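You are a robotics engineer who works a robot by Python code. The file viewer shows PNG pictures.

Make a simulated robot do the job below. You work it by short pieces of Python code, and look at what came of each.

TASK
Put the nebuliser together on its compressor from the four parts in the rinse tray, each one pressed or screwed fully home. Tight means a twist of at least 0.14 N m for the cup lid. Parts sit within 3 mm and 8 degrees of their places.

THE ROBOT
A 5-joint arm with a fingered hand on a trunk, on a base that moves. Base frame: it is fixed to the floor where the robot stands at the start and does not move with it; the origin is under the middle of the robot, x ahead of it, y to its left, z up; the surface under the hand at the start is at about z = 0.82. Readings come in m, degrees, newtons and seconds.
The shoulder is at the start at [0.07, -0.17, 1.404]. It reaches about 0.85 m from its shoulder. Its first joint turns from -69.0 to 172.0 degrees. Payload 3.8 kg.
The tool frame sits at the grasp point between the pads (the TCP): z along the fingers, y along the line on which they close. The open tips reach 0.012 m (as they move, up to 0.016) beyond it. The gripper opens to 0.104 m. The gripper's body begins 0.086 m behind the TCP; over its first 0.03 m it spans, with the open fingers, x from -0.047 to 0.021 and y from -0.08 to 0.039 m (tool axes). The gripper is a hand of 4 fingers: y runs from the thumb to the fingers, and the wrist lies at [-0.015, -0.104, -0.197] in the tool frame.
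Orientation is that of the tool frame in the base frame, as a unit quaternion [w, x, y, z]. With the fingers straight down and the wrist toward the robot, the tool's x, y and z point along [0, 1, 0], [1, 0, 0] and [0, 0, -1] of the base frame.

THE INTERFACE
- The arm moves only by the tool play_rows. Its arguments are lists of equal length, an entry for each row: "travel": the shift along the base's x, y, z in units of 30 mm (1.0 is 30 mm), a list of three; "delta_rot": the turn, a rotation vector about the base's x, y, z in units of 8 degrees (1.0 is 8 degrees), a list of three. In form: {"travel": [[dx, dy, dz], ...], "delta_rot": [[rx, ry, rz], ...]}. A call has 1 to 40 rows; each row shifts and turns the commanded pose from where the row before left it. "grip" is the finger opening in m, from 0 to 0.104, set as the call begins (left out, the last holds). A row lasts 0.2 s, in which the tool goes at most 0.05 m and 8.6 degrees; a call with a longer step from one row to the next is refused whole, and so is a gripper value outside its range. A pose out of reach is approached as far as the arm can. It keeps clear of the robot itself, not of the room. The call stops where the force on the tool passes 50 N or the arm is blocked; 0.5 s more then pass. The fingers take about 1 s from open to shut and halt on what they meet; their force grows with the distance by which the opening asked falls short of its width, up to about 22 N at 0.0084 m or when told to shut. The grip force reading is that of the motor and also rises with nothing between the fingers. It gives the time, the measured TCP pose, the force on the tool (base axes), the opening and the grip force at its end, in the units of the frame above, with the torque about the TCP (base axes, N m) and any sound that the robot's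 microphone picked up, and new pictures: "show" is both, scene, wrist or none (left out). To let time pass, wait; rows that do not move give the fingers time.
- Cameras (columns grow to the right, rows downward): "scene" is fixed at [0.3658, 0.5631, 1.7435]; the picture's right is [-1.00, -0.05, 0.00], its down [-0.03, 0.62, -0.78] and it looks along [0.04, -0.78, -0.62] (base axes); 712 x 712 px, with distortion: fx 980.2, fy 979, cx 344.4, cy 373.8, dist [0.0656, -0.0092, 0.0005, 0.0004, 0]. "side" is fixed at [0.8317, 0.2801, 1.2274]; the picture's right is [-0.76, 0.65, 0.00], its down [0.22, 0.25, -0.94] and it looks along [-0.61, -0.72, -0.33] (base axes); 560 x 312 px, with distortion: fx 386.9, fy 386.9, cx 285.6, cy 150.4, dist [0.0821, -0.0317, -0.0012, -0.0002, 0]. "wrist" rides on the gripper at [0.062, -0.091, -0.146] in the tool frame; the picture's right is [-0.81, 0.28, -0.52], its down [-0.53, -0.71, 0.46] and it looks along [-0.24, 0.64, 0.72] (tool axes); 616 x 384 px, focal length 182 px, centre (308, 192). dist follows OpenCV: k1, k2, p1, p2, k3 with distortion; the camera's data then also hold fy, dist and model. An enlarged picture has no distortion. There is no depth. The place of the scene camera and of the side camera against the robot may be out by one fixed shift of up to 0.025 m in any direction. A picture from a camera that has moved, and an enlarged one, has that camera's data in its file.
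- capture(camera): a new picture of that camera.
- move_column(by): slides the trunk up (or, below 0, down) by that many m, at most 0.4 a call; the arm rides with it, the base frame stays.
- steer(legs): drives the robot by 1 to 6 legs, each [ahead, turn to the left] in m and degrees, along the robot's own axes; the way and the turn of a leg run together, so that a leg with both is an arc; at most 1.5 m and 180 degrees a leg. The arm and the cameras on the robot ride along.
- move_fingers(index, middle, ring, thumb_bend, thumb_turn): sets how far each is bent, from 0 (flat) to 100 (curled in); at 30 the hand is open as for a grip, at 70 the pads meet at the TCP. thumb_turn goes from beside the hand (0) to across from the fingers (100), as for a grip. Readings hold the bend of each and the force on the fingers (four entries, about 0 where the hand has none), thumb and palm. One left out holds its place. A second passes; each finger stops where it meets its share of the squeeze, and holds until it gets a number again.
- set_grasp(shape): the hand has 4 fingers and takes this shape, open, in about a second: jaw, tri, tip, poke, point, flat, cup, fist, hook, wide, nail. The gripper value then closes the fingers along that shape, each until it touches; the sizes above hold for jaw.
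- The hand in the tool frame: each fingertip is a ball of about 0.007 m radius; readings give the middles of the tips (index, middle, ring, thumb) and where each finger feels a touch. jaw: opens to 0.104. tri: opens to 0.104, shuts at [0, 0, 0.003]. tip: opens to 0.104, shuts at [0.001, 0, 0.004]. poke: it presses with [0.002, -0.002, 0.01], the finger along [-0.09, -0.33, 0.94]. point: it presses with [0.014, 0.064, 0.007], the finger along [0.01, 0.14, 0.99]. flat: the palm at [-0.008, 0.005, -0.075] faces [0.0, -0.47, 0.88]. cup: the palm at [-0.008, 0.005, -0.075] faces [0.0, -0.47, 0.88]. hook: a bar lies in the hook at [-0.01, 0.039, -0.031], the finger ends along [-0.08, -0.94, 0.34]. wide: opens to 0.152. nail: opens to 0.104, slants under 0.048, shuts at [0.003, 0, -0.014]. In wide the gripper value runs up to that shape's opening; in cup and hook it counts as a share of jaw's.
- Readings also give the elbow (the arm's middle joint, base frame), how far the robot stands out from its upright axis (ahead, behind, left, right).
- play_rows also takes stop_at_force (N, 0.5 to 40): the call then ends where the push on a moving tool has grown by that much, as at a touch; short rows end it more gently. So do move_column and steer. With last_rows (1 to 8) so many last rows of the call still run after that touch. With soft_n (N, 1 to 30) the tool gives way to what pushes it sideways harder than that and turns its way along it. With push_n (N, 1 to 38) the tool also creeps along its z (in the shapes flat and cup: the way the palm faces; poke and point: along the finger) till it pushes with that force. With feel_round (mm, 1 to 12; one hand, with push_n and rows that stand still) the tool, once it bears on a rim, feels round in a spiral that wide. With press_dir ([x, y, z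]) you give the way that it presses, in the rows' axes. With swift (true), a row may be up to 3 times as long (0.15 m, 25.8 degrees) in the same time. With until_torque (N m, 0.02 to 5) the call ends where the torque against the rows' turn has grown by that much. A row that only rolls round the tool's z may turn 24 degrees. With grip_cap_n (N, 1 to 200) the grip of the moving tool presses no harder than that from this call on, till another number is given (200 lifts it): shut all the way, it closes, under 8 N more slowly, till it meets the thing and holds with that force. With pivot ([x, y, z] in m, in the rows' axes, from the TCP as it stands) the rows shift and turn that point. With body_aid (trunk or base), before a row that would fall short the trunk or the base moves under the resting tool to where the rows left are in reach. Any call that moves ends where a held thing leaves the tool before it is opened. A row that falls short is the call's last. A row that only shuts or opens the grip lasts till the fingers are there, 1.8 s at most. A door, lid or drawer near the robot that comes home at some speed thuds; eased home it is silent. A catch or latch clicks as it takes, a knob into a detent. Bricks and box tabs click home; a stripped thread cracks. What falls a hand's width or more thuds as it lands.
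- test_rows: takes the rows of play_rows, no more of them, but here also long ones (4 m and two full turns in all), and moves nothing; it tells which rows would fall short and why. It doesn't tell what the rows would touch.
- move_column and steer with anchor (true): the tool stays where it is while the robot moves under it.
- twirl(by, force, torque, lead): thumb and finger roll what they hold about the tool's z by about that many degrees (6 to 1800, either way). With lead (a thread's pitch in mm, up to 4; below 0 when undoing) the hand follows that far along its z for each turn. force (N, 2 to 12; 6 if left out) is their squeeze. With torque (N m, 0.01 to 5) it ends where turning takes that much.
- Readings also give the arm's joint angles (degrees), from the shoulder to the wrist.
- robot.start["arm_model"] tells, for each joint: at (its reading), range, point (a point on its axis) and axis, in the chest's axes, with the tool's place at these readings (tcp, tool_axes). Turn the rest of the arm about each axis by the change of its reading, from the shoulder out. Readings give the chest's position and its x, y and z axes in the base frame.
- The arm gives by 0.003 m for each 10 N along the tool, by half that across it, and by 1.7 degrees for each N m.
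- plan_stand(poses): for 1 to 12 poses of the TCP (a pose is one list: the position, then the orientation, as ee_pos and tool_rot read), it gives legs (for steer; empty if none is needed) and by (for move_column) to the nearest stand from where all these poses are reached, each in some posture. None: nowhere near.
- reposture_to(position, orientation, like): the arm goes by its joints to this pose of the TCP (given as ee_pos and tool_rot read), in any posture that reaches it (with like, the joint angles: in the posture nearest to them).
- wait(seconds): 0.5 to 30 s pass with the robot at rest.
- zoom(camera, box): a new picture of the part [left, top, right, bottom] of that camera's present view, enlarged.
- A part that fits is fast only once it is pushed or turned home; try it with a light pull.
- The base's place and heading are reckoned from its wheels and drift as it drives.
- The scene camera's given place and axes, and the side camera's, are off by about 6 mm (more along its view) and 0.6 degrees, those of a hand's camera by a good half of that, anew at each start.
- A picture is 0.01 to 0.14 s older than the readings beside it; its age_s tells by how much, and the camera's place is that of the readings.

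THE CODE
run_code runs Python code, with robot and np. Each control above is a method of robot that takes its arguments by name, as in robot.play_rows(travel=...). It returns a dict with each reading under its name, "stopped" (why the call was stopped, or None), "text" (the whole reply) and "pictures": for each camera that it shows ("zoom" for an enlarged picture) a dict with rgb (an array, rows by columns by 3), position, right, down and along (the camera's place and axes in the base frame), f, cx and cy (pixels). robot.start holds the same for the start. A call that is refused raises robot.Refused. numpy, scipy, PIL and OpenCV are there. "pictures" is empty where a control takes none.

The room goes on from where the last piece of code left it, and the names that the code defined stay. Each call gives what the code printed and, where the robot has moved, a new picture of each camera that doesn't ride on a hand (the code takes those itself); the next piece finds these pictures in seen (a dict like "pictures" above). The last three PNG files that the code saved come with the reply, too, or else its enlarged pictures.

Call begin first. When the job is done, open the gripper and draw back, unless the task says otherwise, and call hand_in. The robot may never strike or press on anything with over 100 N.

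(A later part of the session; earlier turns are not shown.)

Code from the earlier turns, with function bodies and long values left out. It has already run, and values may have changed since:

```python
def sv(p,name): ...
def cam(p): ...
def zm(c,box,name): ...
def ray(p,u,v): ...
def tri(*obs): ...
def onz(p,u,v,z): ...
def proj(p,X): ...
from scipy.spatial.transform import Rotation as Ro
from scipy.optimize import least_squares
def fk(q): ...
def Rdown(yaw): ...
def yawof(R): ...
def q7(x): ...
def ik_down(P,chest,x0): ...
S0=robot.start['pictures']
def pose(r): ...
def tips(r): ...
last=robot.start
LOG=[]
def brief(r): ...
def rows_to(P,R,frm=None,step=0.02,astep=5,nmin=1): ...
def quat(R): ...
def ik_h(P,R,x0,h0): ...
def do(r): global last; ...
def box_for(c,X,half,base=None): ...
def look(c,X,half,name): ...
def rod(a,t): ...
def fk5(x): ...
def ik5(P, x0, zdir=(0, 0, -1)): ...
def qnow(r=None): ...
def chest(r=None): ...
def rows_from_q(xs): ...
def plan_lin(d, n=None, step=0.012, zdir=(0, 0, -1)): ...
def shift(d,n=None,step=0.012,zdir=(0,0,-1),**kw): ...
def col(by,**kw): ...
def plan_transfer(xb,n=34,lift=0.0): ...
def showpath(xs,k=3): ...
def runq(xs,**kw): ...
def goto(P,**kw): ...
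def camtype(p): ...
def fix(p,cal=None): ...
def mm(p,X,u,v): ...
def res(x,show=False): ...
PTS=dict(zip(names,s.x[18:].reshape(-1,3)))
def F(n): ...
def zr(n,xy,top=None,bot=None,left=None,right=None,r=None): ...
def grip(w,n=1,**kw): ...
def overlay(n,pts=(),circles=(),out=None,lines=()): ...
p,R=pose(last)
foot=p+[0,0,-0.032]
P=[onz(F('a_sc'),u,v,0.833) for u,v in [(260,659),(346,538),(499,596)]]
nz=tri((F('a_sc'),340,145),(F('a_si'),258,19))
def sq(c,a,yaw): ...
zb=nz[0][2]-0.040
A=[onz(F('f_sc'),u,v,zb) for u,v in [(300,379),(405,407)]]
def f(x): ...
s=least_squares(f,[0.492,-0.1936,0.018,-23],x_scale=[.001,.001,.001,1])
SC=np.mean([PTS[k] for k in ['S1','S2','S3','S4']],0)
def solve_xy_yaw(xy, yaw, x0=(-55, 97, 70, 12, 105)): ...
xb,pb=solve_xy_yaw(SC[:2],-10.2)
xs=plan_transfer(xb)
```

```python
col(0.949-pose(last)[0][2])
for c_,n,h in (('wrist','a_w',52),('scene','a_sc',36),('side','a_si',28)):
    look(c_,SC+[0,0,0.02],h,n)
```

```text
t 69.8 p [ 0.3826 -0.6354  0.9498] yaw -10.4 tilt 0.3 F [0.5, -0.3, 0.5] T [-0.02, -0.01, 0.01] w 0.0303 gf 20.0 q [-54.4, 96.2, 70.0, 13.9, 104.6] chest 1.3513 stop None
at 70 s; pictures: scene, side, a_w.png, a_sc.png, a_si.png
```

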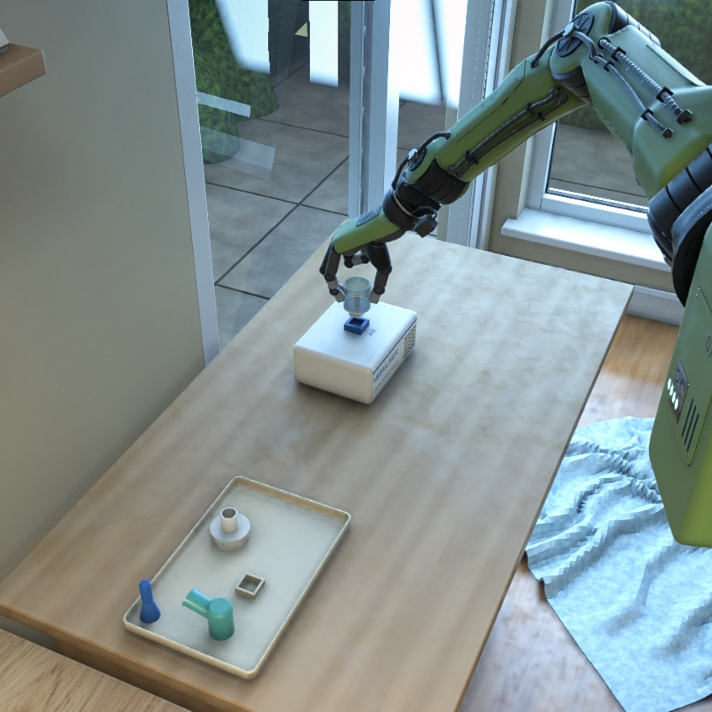

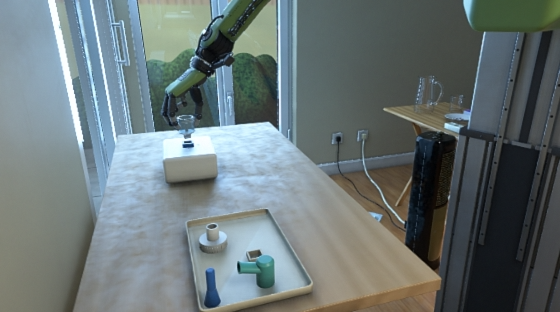

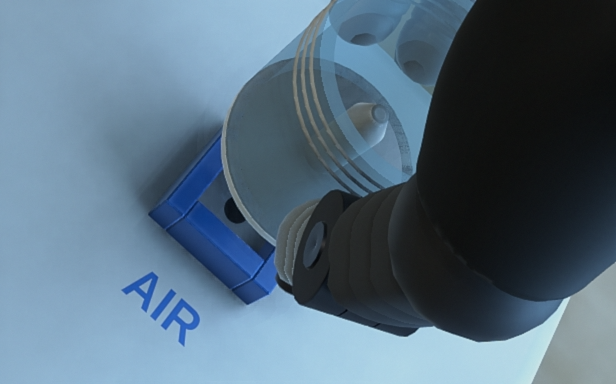

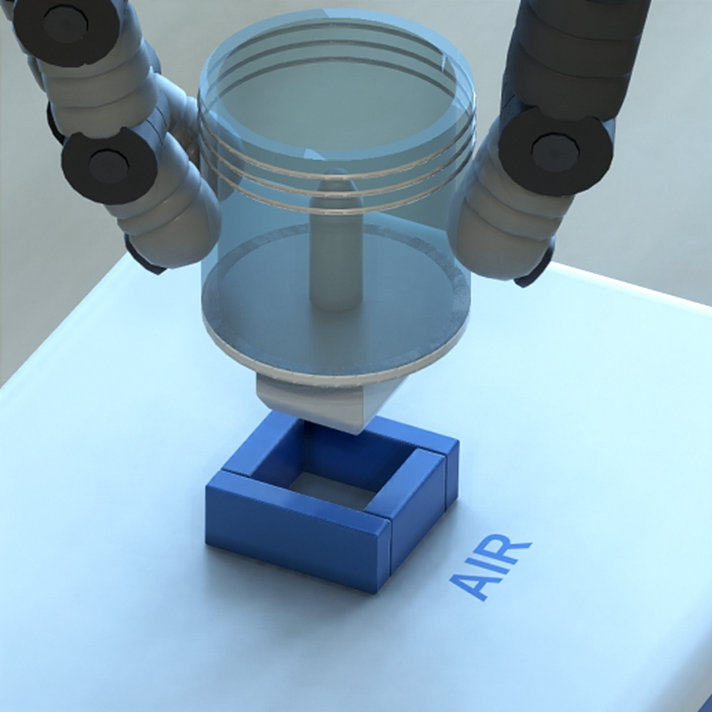

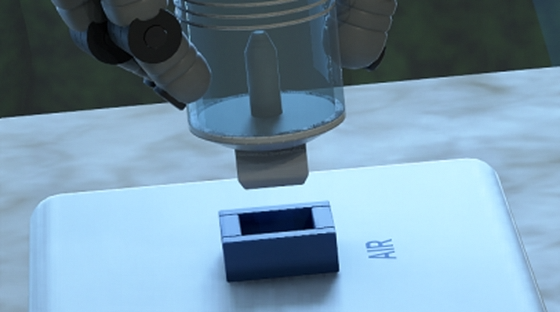

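```python
def edge_res(n,P,uvs):
    out=[]
    for u,v in uvs:
        o,d=ray(F(n),u,v);dh=d[:2]/np.linalg.norm(d[:2]);w=P[:,:2]-o[:2];e=w[:,0]*dh[1]-w[:,1]*dh[0]
        out.append(e[np.argmin(np.abs(e))]*1000)
    return out
def f(x):
    P=sq([x[0],x[1],0.92],x[2],x[3])
    return edge_res('a_sc',P,[(256,385),(364,410),(408,378)])+edge_res('a_si',P,[(235,165),(308,160)])
s=least_squares(f,[SC[0],SC[1],0.0176,-24],x_scale=[.001,.001,.001,1]);print('foot',s.x,s.fun)
def f(x):
    P=sq(x[:3],x[3],x[4]);out=[]
    for n,uvs in (('a_sc',[(252,477),(363,510),(416,448),(305,420)]),('a_si',[(238,213),(312,207),(314,229),(242,235)])):
        for u,v in uvs:
            e=np.array([mm(F(n),X,u,v) for X in P]);out+=list(e[np.argmin(np.linalg.norm(e,axis=1))])
    return out
s2=least_squares(f,[*SC,0.018,-24],x_scale=[.001,.001,.001,.001,1]);print('sock',s2.x,np.round(s2.fun,1))
print('nozzle',tri((F('a_sc'),338,176),(F('a_si'),258,33)),'nozzle base',tri((F('a_sc'),336,296),(F('a_si'),267,113)),'rim',tri((F('a_sc'),336,84),(F('a_si'),258,33))[0])
A=[onz(F('a_sc'),u,v,0.912) for u,v in [(272,409),(357,435)]];print(A,np.degrees(np.arctan2(*(A[0]-A[1])[1::-1])))
```

```text
foot [  0.3831  -0.6341   0.0173 -21.1585] [ 0.0512 -0.0674  0.0166 -0.0382  0.0382]
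sock [  0.3827  -0.6345   0.9005   0.0185 -24.2302] [-0.2  0.1 -0.2  0.1 -0.1 -0.1  0.1 -0.7  0.4  0.3 -0.3  0.3  0.3 -0.
  0.2  0. ]
nozzle (array([ 0.383 , -0.6351,  0.9515]), [0.2, 0.2]) nozzle base (array([ 0.3828, -0.6349,  0.9302]), [0.1, 0.1]) rim [ 0.3809 -0.6485  0.9528]
[array([ 0.3919, -0.6314,  0.912 ]), array([ 0.3791, -0.6254,  0.912 ])] -25.104452414074128
at 70 s; pictures: none, as the robot has not moved
```

```python
shift([-0.0002,-0.0001,-0.002],n=2)
r=col(-0.024,stop_at_force=6);print(r['text'][-400:])
for c_,n,h in (('scene','a_sc',36),('side','a_si',28)):
    look(c_,SC+[0,0,0.02],h,n)
do(robot.wait(seconds=0.5));print(last['mean force'] if 'mean force' in last else last['text'])
```

```text
t 70.7 p [ 0.3824 -0.6358  0.9466] yaw -11.9 tilt 0.3 F [-0.5, -0.2, -0.1] T [-0.01, 0.02, 0.0] w 0.0303 gf 20.2 q [-54.3, 96.0, 70.5, 12.5, 105.7] chest 1.3494 stop None
t 73.0 p [ 0.3833 -0.6351  0.9268] yaw -11.9 tilt 0.3 F [1.0, 1.8, 0.7] T [0.0, 0.02, 0.05] w 0.0306 gf 20.4 q [-54.3, 96.1, 70.3, 12.8, 105.8] chest 1.328 stop the force on the tool changed by as much as was asked; the commanded pose is now the measured one
]
elbow: [0.1176, -0.5091, 1.3238]
trunk travel left (down, up): [-0.78, 0.16]
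robot x, y, heading: [0.0032, 0.0023, -0.1]
stands out: [0.442, 0.272, 0.309, 0.686]
chest position: [0.0003, 0.0008, 1.328]
chest axes: [[1.0, 0.0, 0.0004], [0.0, 1.0, -0.0005], [-0.0004, 0.0005, 1.0]]
heard: snap
stopped: the force on the tool changed by as much as was asked; the commanded pose is now the measured one
t 73.5 p [ 0.3834 -0.6351  0.9266] yaw -11.9 tilt 0.1 F [-0.6, 1.3, 3.6] T [0.02, 0.01, 0.01] w 0.0306 gf 20.2 q [-54.3, 96.2, 70.5, 12.5, 105.8] chest 1.328 stop None
[-0.7, 1.49, 3.68]
at 73 s; pictures: scene, side, a_sc.png, a_si.png
```

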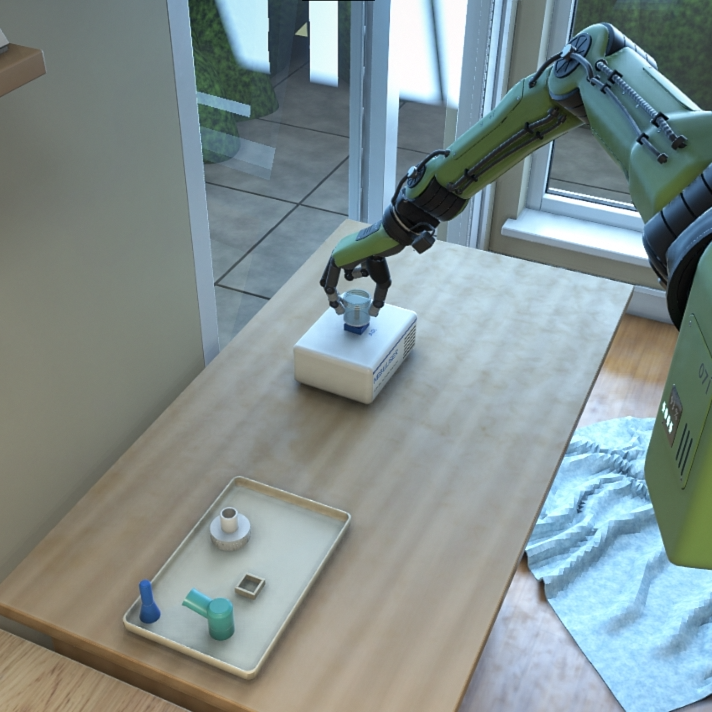

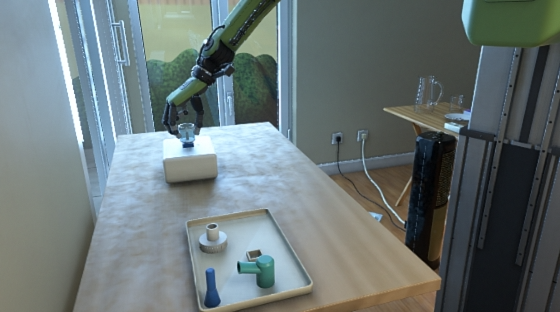

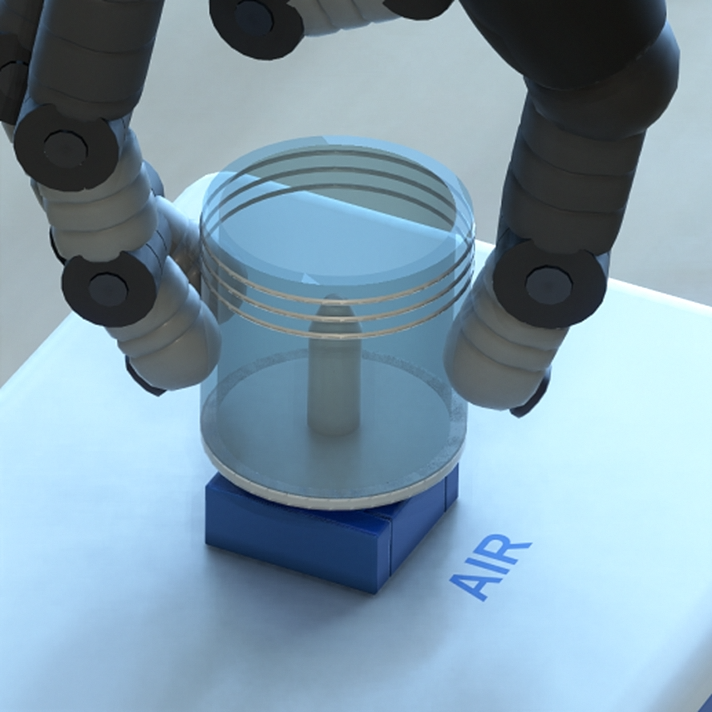

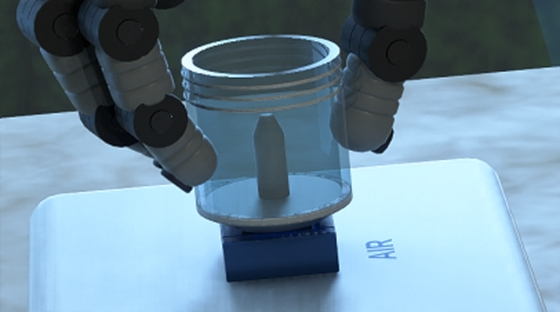

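```python
def do(r):
    global last
    last=r;LOG.append(r);brief(r)
    for l in r['text'].split('\n'):
        if l.startswith(('heard','mean force','out of reach')): print('    >>',l)
    return r
def runq(xs,**kw): return do(robot.play_rows(**rows_from_q(xs),**kw))
def shift(d,n=None,step=0.012,zdir=(0,0,-1),**kw): return runq(plan_lin(d,n,step,zdir),**kw)
def wait(s=0.5): return do(robot.wait(seconds=s))
print('nozzle',tri((F('a_sc'),335,299),(F('a_si'),266,116)))
col(-0.006,stop_at_force=10);wait()
for c_,n,h in (('scene','b_sc',36),('side','b_si',28)):
    look(c_,SC+[0,0,0.02],h,n)
```

```text
nozzle (array([ 0.3829, -0.6353,  0.9293]), [0.1, 0.1])
t 74.6 p [ 0.3839 -0.6356  0.9267] yaw -11.9 tilt 0.3 F [-5.9, 4.0, 8.3] T [0.02, 0.07, -0.03] w 0.0314 gf 21.0 q [-54.4, 96.7, 69.9, 13.2, 106.4] chest 1.3232 stop the force on the tool changed by as much as was asked; the commanded pose is now the measured one
t 75.1 p [ 0.3839 -0.6356  0.9268] yaw -11.9 tilt 0.3 F [-5.9, 3.7, 8.8] T [0.01, 0.02, -0.02] w 0.0314 gf 20.1 q [-54.4, 96.7, 69.9, 13.2, 106.4] chest 1.3231 stop None
    >> mean force: [-4.74, 3.6, 7.69]
at 75 s; pictures: scene, side, b_sc.png, b_si.png
```

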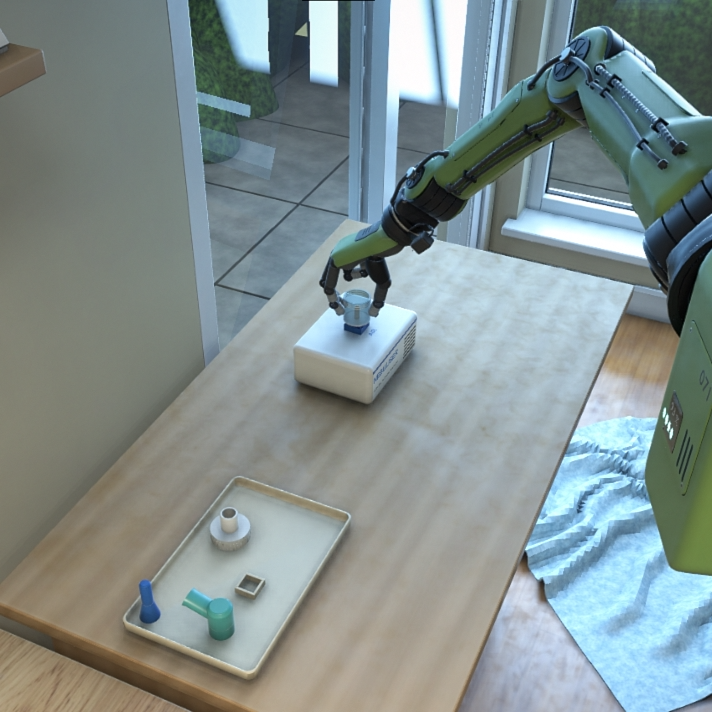

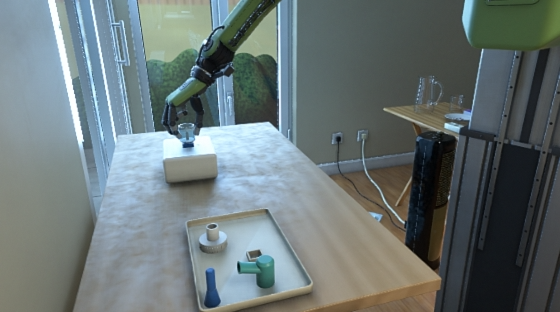

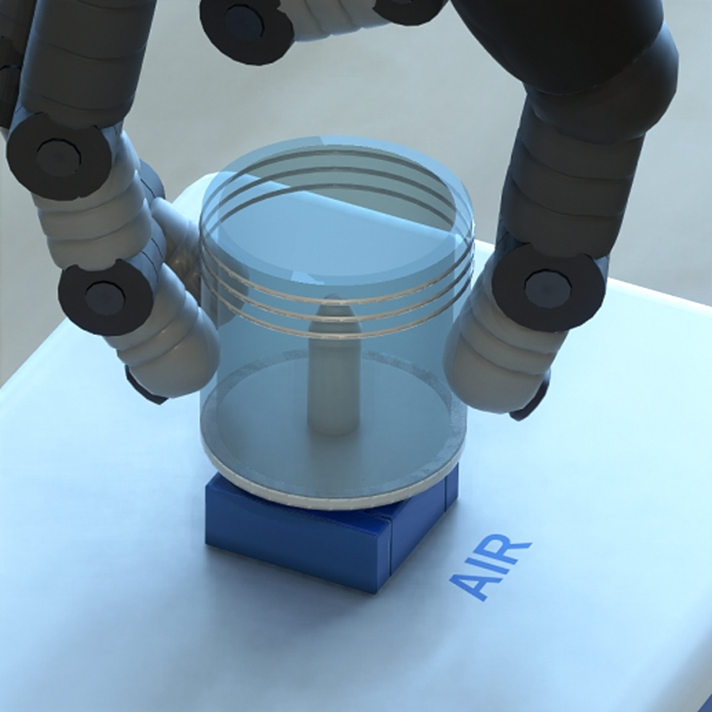

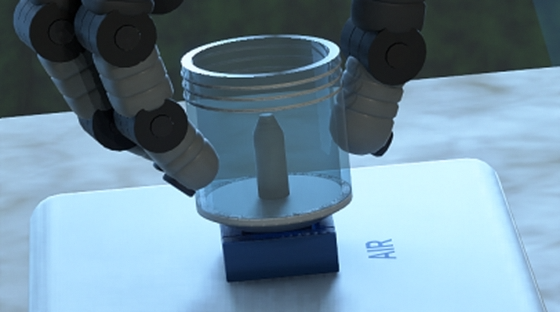

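```python
col(0.004);wait()
col(0.003);wait()
for c_,n,h in (('scene','b_sc',36),('side','b_si',28)):
    look(c_,SC+[0,0,0.02],h,n)
```

```text
t 75.7 p [ 0.3844 -0.6354  0.9275] yaw -11.8 tilt 0.4 F [-4.2, 3.9, 1.2] T [-0.01, 0.01, 0.0] w 0.031 gf 20.0 q [-54.5, 96.5, 70.3, 12.9, 106.3] chest 1.3279 stop None
t 76.2 p [ 0.3842 -0.6353  0.9277] yaw -11.8 tilt 0.3 F [-2.0, 2.8, -0.8] T [0.02, 0.0, -0.03] w 0.031 gf 20.3 q [-54.4, 96.4, 70.3, 12.9, 106.2] chest 1.3278 stop None
    >> mean force: [-2.69, 2.23, -0.7]
t 76.8 p [ 0.3832 -0.6353  0.9272] yaw -11.9 tilt 0.5 F [-1.6, 3.2, -6.3] T [0.0, -0.05, -0.03] w 0.0309 gf 19.9 q [-54.4, 96.2, 70.5, 12.7, 106.0] chest 1.3308 stop None
t 77.3 p [ 0.383  -0.6353  0.9274] yaw -11.8 tilt 0.3 F [-1.3, 2.8, -8.2] T [-0.02, -0.03, -0.01] w 0.0303 gf 20.1 q [-54.4, 96.2, 70.5, 12.6, 105.9] chest 1.3307 stop None
    >> mean force: [-0.89, 2.83, -7.82]
at 77 s; pictures: scene, side, b_sc.png, b_si.png
```

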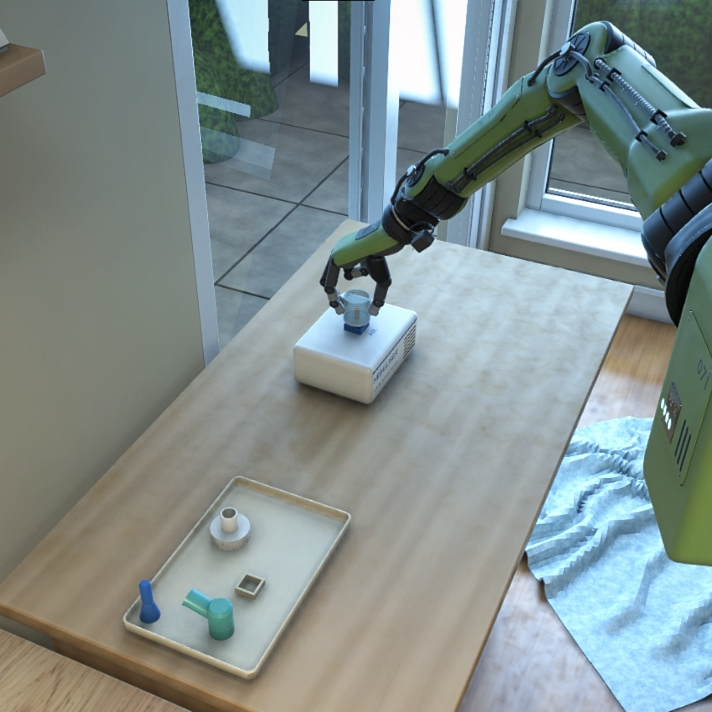

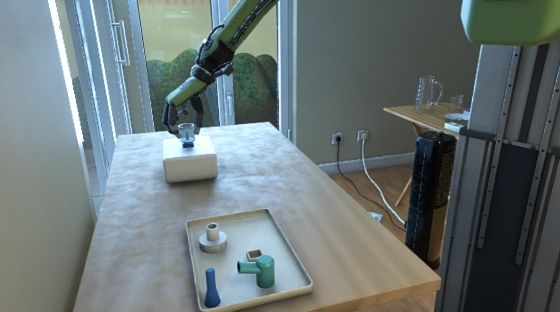

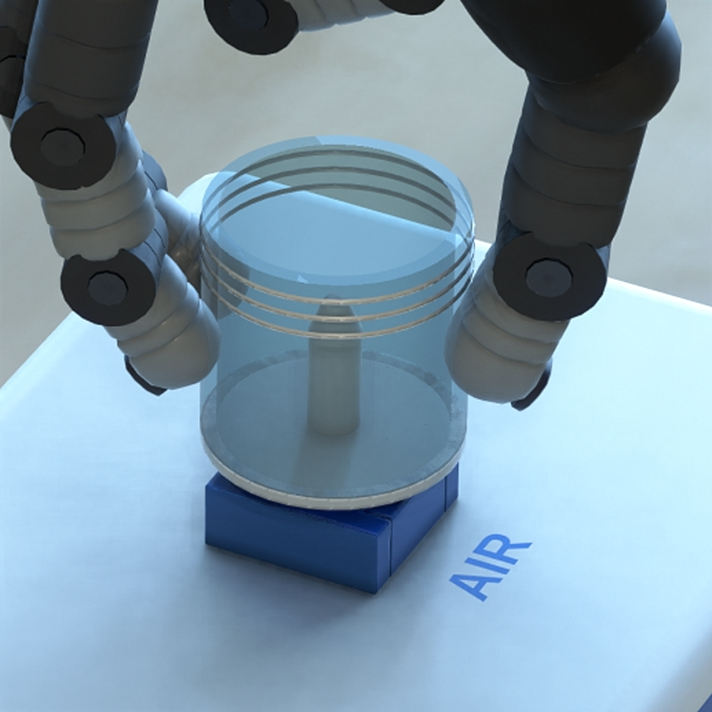

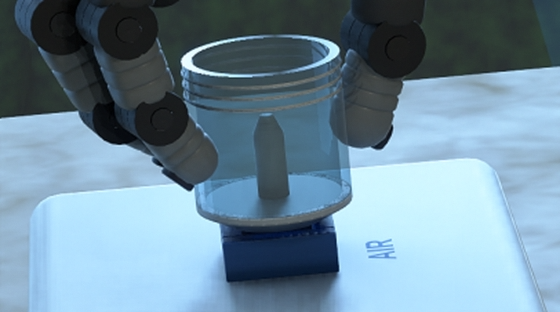

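```python
col(-0.003)
grip(0.05);grip(0.066)
col(0.135)
for c_,n,h in (('scene','cup_sc',36),('side','cup_si',28)):
    look(c_,SC+[0,0,0.03],h,n)
xb,e,R=ik5(np.r_[PTS['baf'][:2],1.03]-chest(),[20,0,90,-70,0])
xs=plan_transfer(xb);showpath(xs,6)
runq(xs)
```

```text
t 77.9 p [ 0.383  -0.6352  0.9268] yaw -11.9 tilt 0.3 F [-1.0, 2.5, -1.8] T [0.02, -0.01, -0.01] w 0.0303 gf 19.9 q [-54.3, 96.3, 70.3, 12.7, 106.0] chest 1.3275 stop None
t 79.3 p [ 0.3849 -0.6368  0.9281] yaw -11.8 tilt 0.3 F [0.5, -0.3, -0.8] T [0.01, 0.03, 0.02] w 0.0502 gf 0.0 q [-54.4, 96.4, 70.2, 12.8, 106.0] chest 1.3275 stop None
    >> mean force: [-0.48, 1.17, -0.15]
   tips [[0.0088, 0.0322, 0.0042], [-0.0088, 0.0316, 0.0037], [-0.0251, -0.007, -0.0563], [0.0001, -0.0345, 0.0029]] ff [0.0, 0.0, 0.0, 0.1, 0.1, 0.1] bend [51.0, 51.0, 96.0, 51.0, 100.0]
t 80.1 p [ 0.3849 -0.6367  0.9281] yaw -11.8 tilt 0.3 F [-0.6, -0.1, -0.9] T [0.01, 0.02, -0.01] w 0.0635 gf 0.0 q [-54.4, 96.4, 70.2, 12.8, 106.0] chest 1.3275 stop None
    >> mean force: [0.15, 0.08, 0.17]
   tips [[0.0096, 0.0404, 0.0039], [-0.0092, 0.0393, 0.0024], [-0.0251, -0.007, -0.0563], [-0.0005, -0.0397, 0.0035]] ff [0.0, 0.0, 0.0, 0.0, 0.1, 0.0] bend [45.0, 45.0, 95.0, 46.0, 100.0]
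t 82.0 p [ 0.3841 -0.636   1.0639] yaw -11.9 tilt 0.1 F [-0.3, 0.1, -0.3] T [0.04, 0.01, 0.0] w 0.0635 gf 0.0 q [-54.4, 96.4, 70.2, 12.8, 106.0] chest 1.4623 stop None
[-54.  96.  70.  13. 106.] [ 0.3824 -0.6355  1.0625] yaw -12 tilt 0 elb [ 0.12 -0.51  1.46]
[-41.  84.  81.  -8.  92.] [ 0.4075 -0.6232  1.0583] yaw -17 tilt 13 elb [ 0.07 -0.51  1.42]
[-23.  65.  92. -32.  72.] [ 0.4433 -0.5791  1.0522] yaw -25 tilt 22 elb [ 0.04 -0.48  1.32]
[ -5.  44.  99. -54.  49.] [ 0.493  -0.4853  1.0451] yaw -29 tilt 19 elb [ 0.08 -0.41  1.22]
[  9.  24.  99. -68.  26.] [ 0.5472 -0.3548  1.0382] yaw -23 tilt 10 elb [ 0.15 -0.31  1.16]
[ 18.   7.  93. -73.   8.] [ 0.5872 -0.2206  1.0326] yaw -8 tilt 3 elb [ 0.2  -0.21  1.15]
max 24.592879274607213 2.8263493617777593
t 89.1 p [ 0.6024 -0.1495  1.0307] yaw 0.8 tilt 0.2 F [0.2, -0.3, 0.0] T [-0.01, -0.01, 0.0] w 0.0639 gf 0.0 q [21.4, -0.5, 88.8, -73.0, -0.7] chest 1.4623 stop None
at 89 s; pictures: scene, side, cup_sc.png, cup_si.png
```

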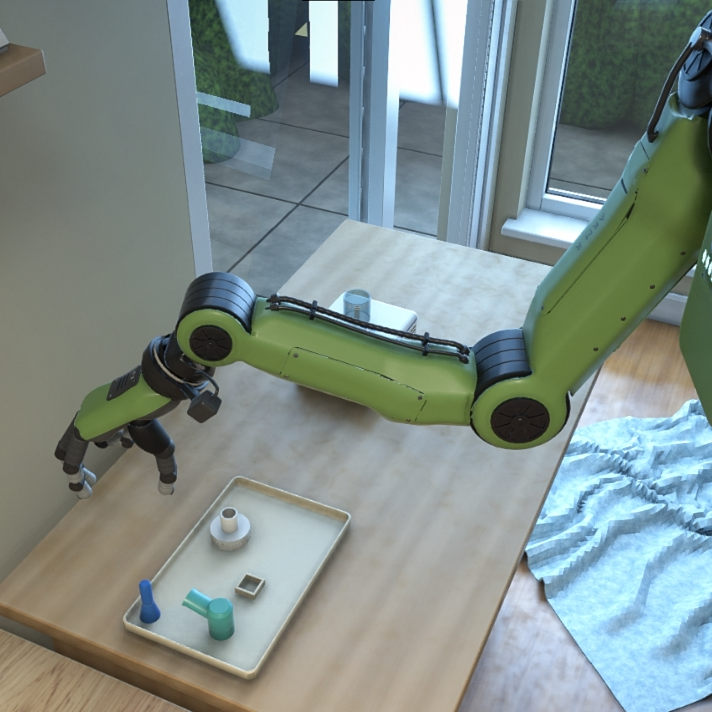

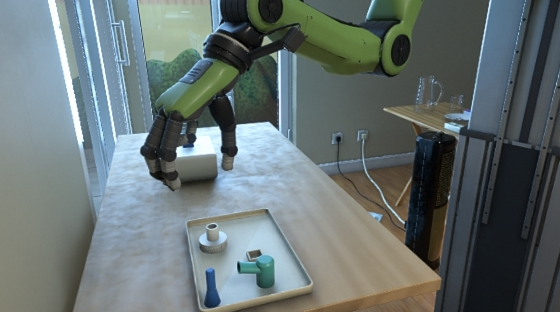

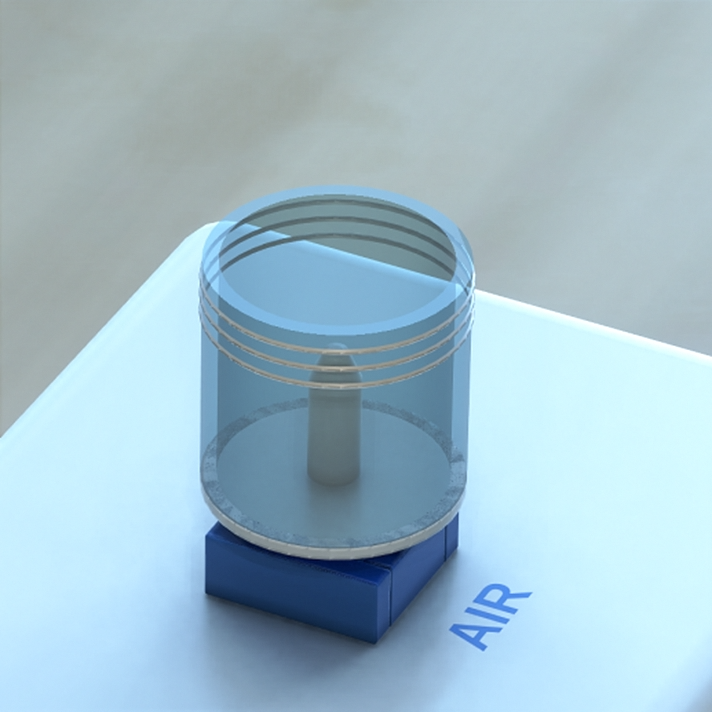

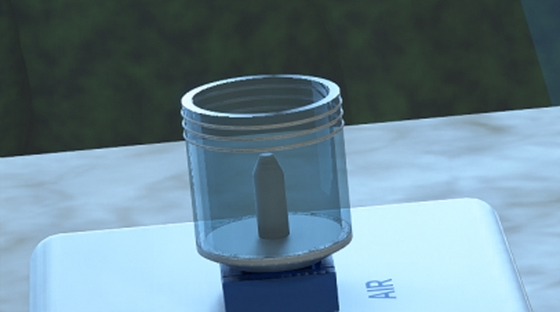

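```python
grip(0.032,grip_cap_n=200)
bt=PTS['baf']
col(-0.08)
goto([bt[0],bt[1],0.905])
goto([bt[0],bt[1],0.876],step=0.005,stop_at_force=3)
for c_,n,h in (('scene','a_sc',45),('side','a_si',40),('wrist','a_w',52)):
    look(c_,bt+[0,0,-0.008],h,n);overlay(n,list(tips(last))+[pose(last)[0]],[(bt,0.0063)])
```

```text
t 90.6 p [ 0.6023 -0.1496  1.0307] yaw 0.8 tilt 0.3 F [0.2, -0.3, -0.4] T [0.03, -0.04, -0.01] w 0.0298 gf 0.0 q [21.3, -0.5, 88.8, -72.9, -0.6] chest 1.4623 stop None
    >> mean force: [0.14, -0.19, 0.02]
   tips [[0.0094, 0.0223, 0.0038], [-0.0084, 0.0221, 0.0033], [-0.0251, -0.007, -0.0563], [0.0003, -0.0209, 0.0024]] ff [0.0, 0.0, 0.0, 0.0, 0.0, 0.0] bend [59.0, 59.0, 96.0, 59.0, 100.0]
t 92.2 p [ 0.6037 -0.1505  0.951 ] yaw 0.8 tilt 0.3 F [-0.5, -0.1, -0.2] T [-0.02, 0.01, -0.01] w 0.0305 gf 0.0 q [21.3, -0.5, 88.8, -72.9, -0.6] chest 1.3825 stop None
t 93.4 p [ 0.5978 -0.145   0.9047] yaw 1.6 tilt 0.0 F [0.1, 0.2, -0.7] T [0.02, 0.01, 0.03] w 0.0305 gf 0.2 q [19.4, -0.9, 82.3, -64.5, -1.5] chest 1.3825 stop None
t 94.9 p [ 0.6015 -0.1484  0.8757] yaw 1.0 tilt 0.2 F [-0.1, 0.4, 0.4] T [0.03, -0.01, -0.04] w 0.0305 gf 0.1 q [19.8, -0.5, 75.9, -58.8, -1.0] chest 1.3824 stop None
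at 95 s; pictures: scene, side, a_sc.png, a_si.png, a_w.png
```

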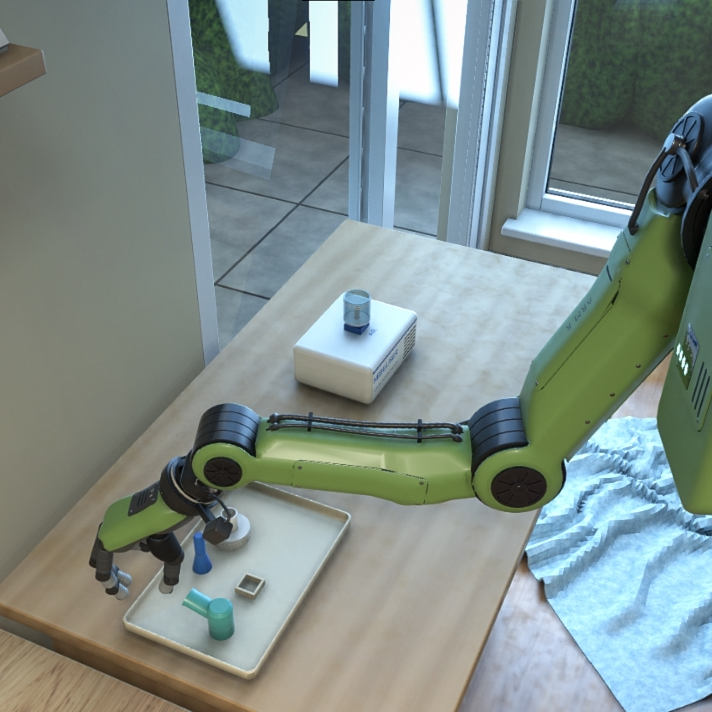

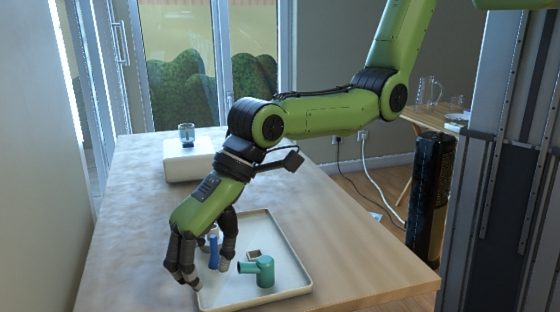

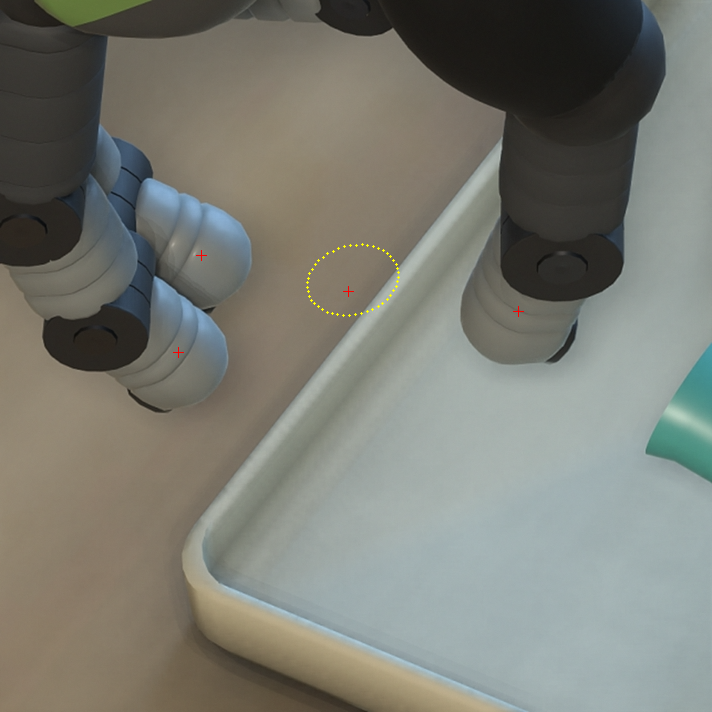

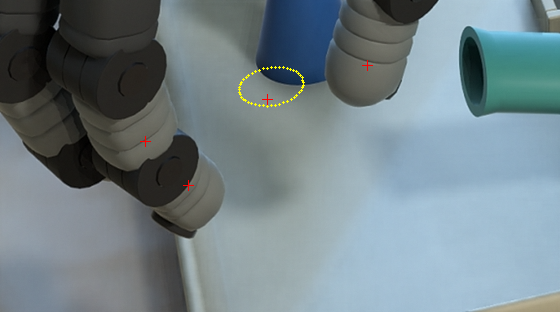

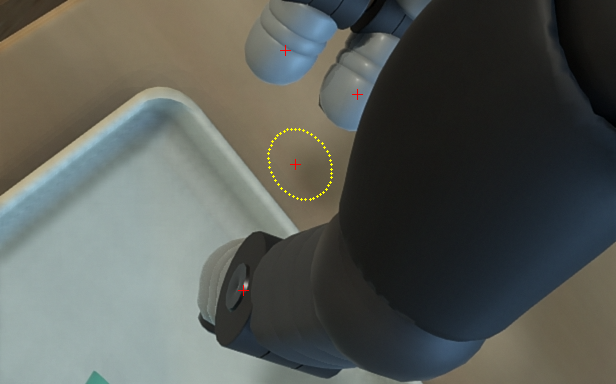

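```python
shift([0,0,0.085],step=0.012)
g=onz(fix(S0['scene']),202,566,0.8235);print(g)
for c_,n,h in (('scene','a_sc',75),('side','a_si',55),('wrist','a_w',52)):
    look(c_,g+[0,0,0.03],h,n)
```

```text
t 96.8 p [ 0.6019 -0.1517  0.9605] yaw 0.8 tilt 0.3 F [0.1, 0.3, 0.1] T [0.0, 0.0, 0.01] w 0.0305 gf 0.1 q [21.9, -0.4, 90.0, -74.9, -0.9] chest 1.3825 stop None
[ 0.5537 -0.2217  0.8235]
at 97 s; pictures: scene, side, a_sc.png, a_si.png, a_w.png
```

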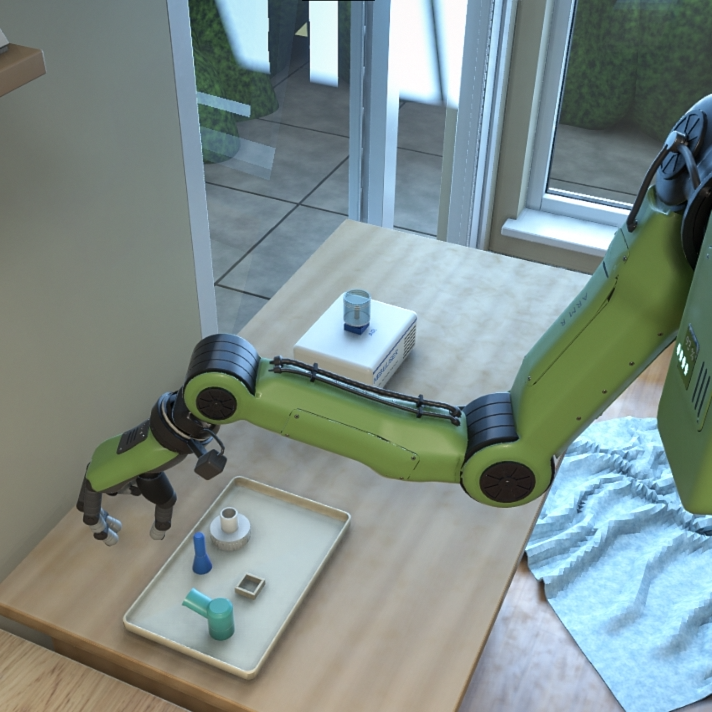

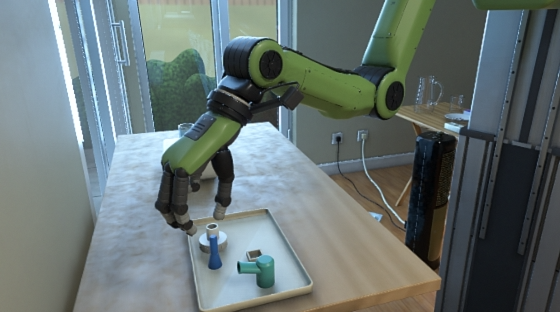

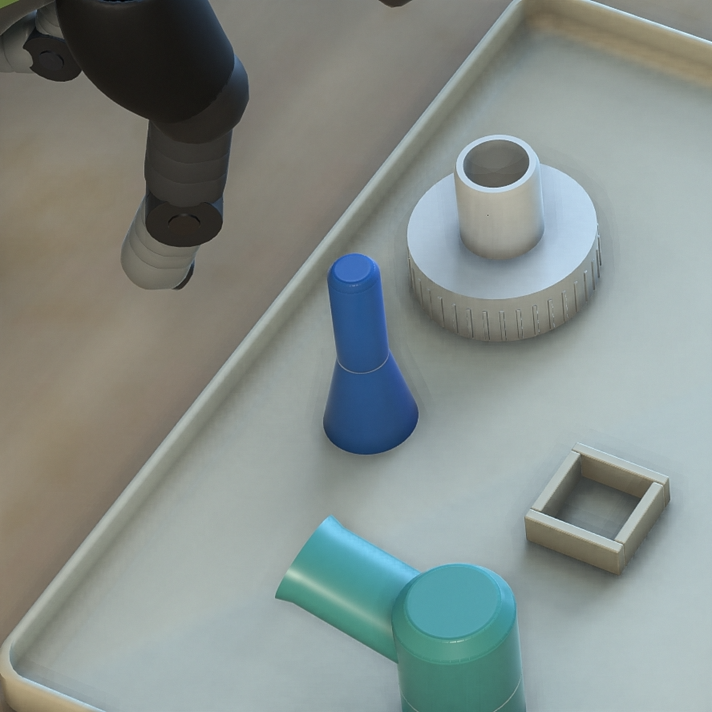

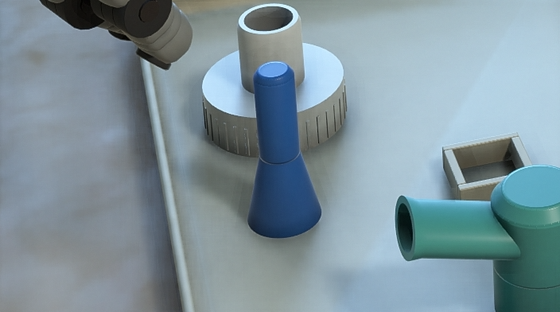

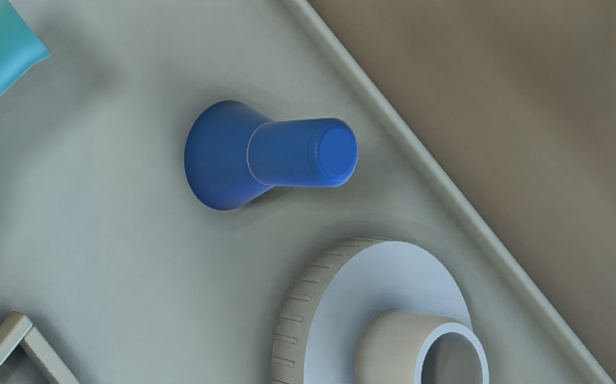

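```python
bt,e=tri((F('a_sc'),353,267),(F('a_si'),273,69));print(bt,e,tri((F('a_sc'),353,267),(F('a_si'),273,69),(F('a_w'),337,152)))
print('lid',tri((F('a_sc'),496,163),(F('a_si'),268,18)),PTS['lid'],'mou',onz(F('a_sc'),453,601,PTS['mou'][2]),PTS['mou'])
goto([bt[0],bt[1],0.93])
goto([bt[0],bt[1],0.90],step=0.006)
for c_,n,h in (('scene','a_sc',45),('side','a_si',40),('wrist','a_w',52)):
    look(c_,bt+[0,0,0.005],h,n);overlay(n,list(tips(last))+[pose(last)[0]],[(bt,0.0063)])
```

```text
[ 0.5528 -0.2215  0.8786] [0.1, 0.1] (array([ 0.5532, -0.2205,  0.8793]), [0.7, 0.2, 0.6])
lid (array([ 0.5255, -0.2726,  0.8638]), [0.0, 0.0]) [ 0.5252 -0.2723  0.8641] mou [ 0.516  -0.1318  0.8654] [ 0.5157 -0.1319  0.8654]
t 98.9 p [ 0.5504 -0.2208  0.9288] yaw -12.2 tilt 0.4 F [0.5, 0.7, 0.7] T [-0.03, 0.0, -0.02] w 0.0305 gf 0.0 q [12.0, 7.6, 97.4, -73.0, 12.9] chest 1.3825 stop None
t 100.3 p [ 0.5557 -0.2196  0.9009] yaw -11.0 tilt 0.0 F [0.7, 0.3, -0.5] T [0.03, 0.0, -0.02] w 0.0305 gf 0.0 q [11.7, 7.2, 92.0, -67.4, 11.9] chest 1.3825 stop None
at 100 s; pictures: scene, side, a_sc.png, a_si.png, a_w.png
```

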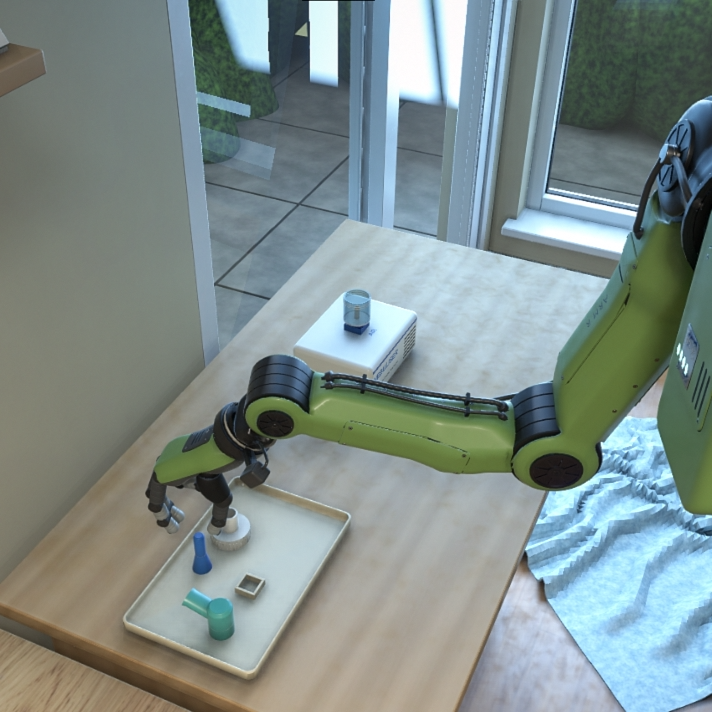

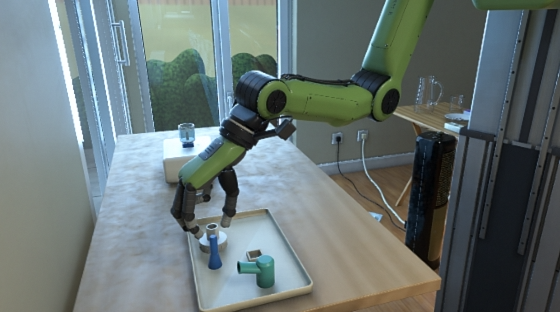

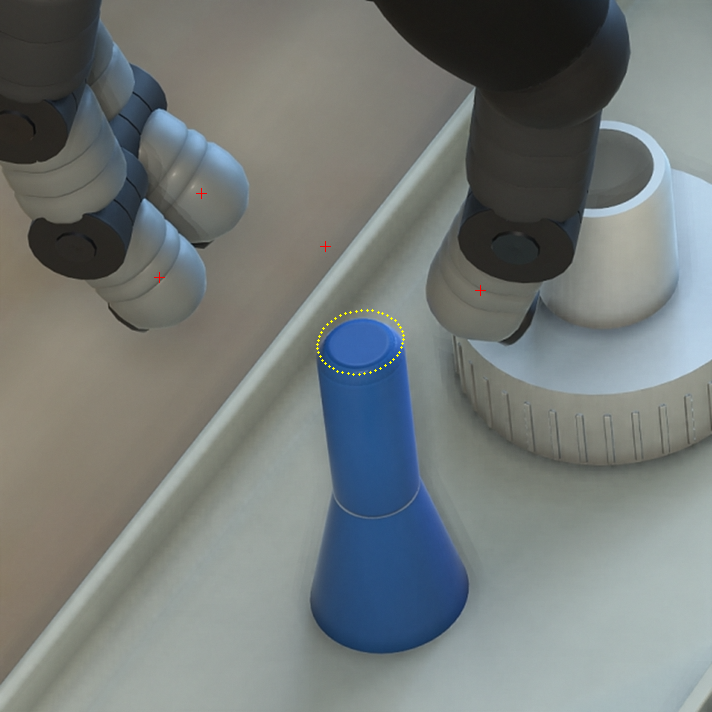

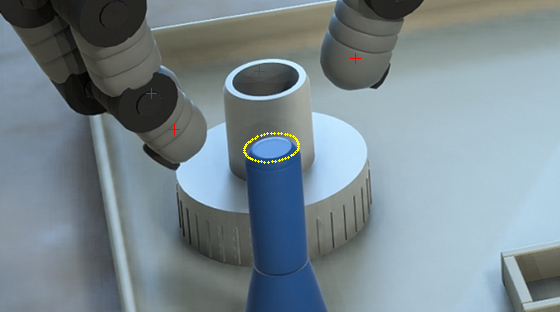

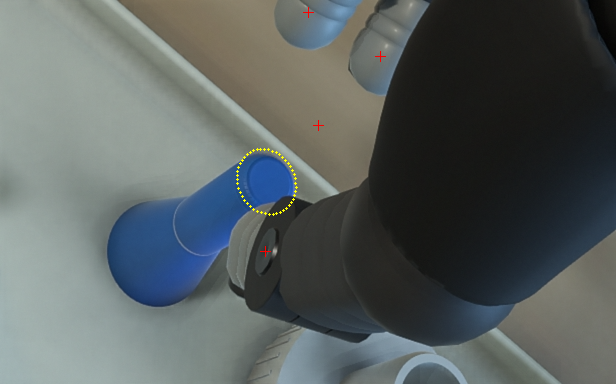

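```python
def trim(xy,tol=0.0008,nmax=4,gain=0.7):
    for k in range(nmax):
        e=np.array(xy[:2])-pose(last)[0][:2]
        if np.linalg.norm(e)<tol: break
        shift(np.r_[e*gain,0],n=2)
trim(bt)
col(0.876-pose(last)[0][2],stop_at_force=3)
for c_,n,h in (('scene','a_sc',45),('side','a_si',40),('wrist','a_w',52)):
    look(c_,bt+[0,0,-0.008],h,n);overlay(n,list(tips(last))+[pose(last)[0]],[(bt,0.0063)])
```

```text
t 100.8 p [ 0.554  -0.2215  0.9015] yaw -11.1 tilt 0.1 F [0.8, -0.5, 1.0] T [0.02, 0.02, 0.02] w 0.0305 gf 0.1 q [11.6, 7.4, 92.2, -67.4, 11.9] chest 1.3825 stop None
t 101.3 p [ 0.5545 -0.2221  0.9007] yaw -11.1 tilt 0.1 F [0.8, 0.6, 0.3] T [0.01, -0.03, 0.0] w 0.0305 gf 0.1 q [11.4, 7.4, 92.4, -67.4, 12.0] chest 1.3825 stop None
t 102.2 p [ 0.5514 -0.2209  0.901 ] yaw -11.1 tilt 0.3 F [-0.1, 0.2, -0.5] T [0.0, -0.02, -0.01] w 0.0305 gf 0.1 q [11.3, 7.4, 92.6, -68.0, 11.9] chest 1.3825 stop None
t 103.0 p [ 0.5527 -0.2218  0.8999] yaw -11.6 tilt 0.2 F [0.8, 0.0, 0.5] T [-0.05, -0.01, -0.01] w 0.0305 gf 0.0 q [11.2, 7.4, 92.6, -67.5, 12.5] chest 1.3825 stop None
t 105.0 p [ 0.5508 -0.2223  0.8776] yaw -11.6 tilt 0.2 F [-0.1, 0.5, -0.4] T [-0.02, 0.01, -0.02] w 0.0305 gf 0.1 q [11.2, 7.5, 92.4, -67.3, 12.5] chest 1.3617 stop None
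at 105 s; pictures: scene, side, a_sc.png, a_si.png, a_w.png
```

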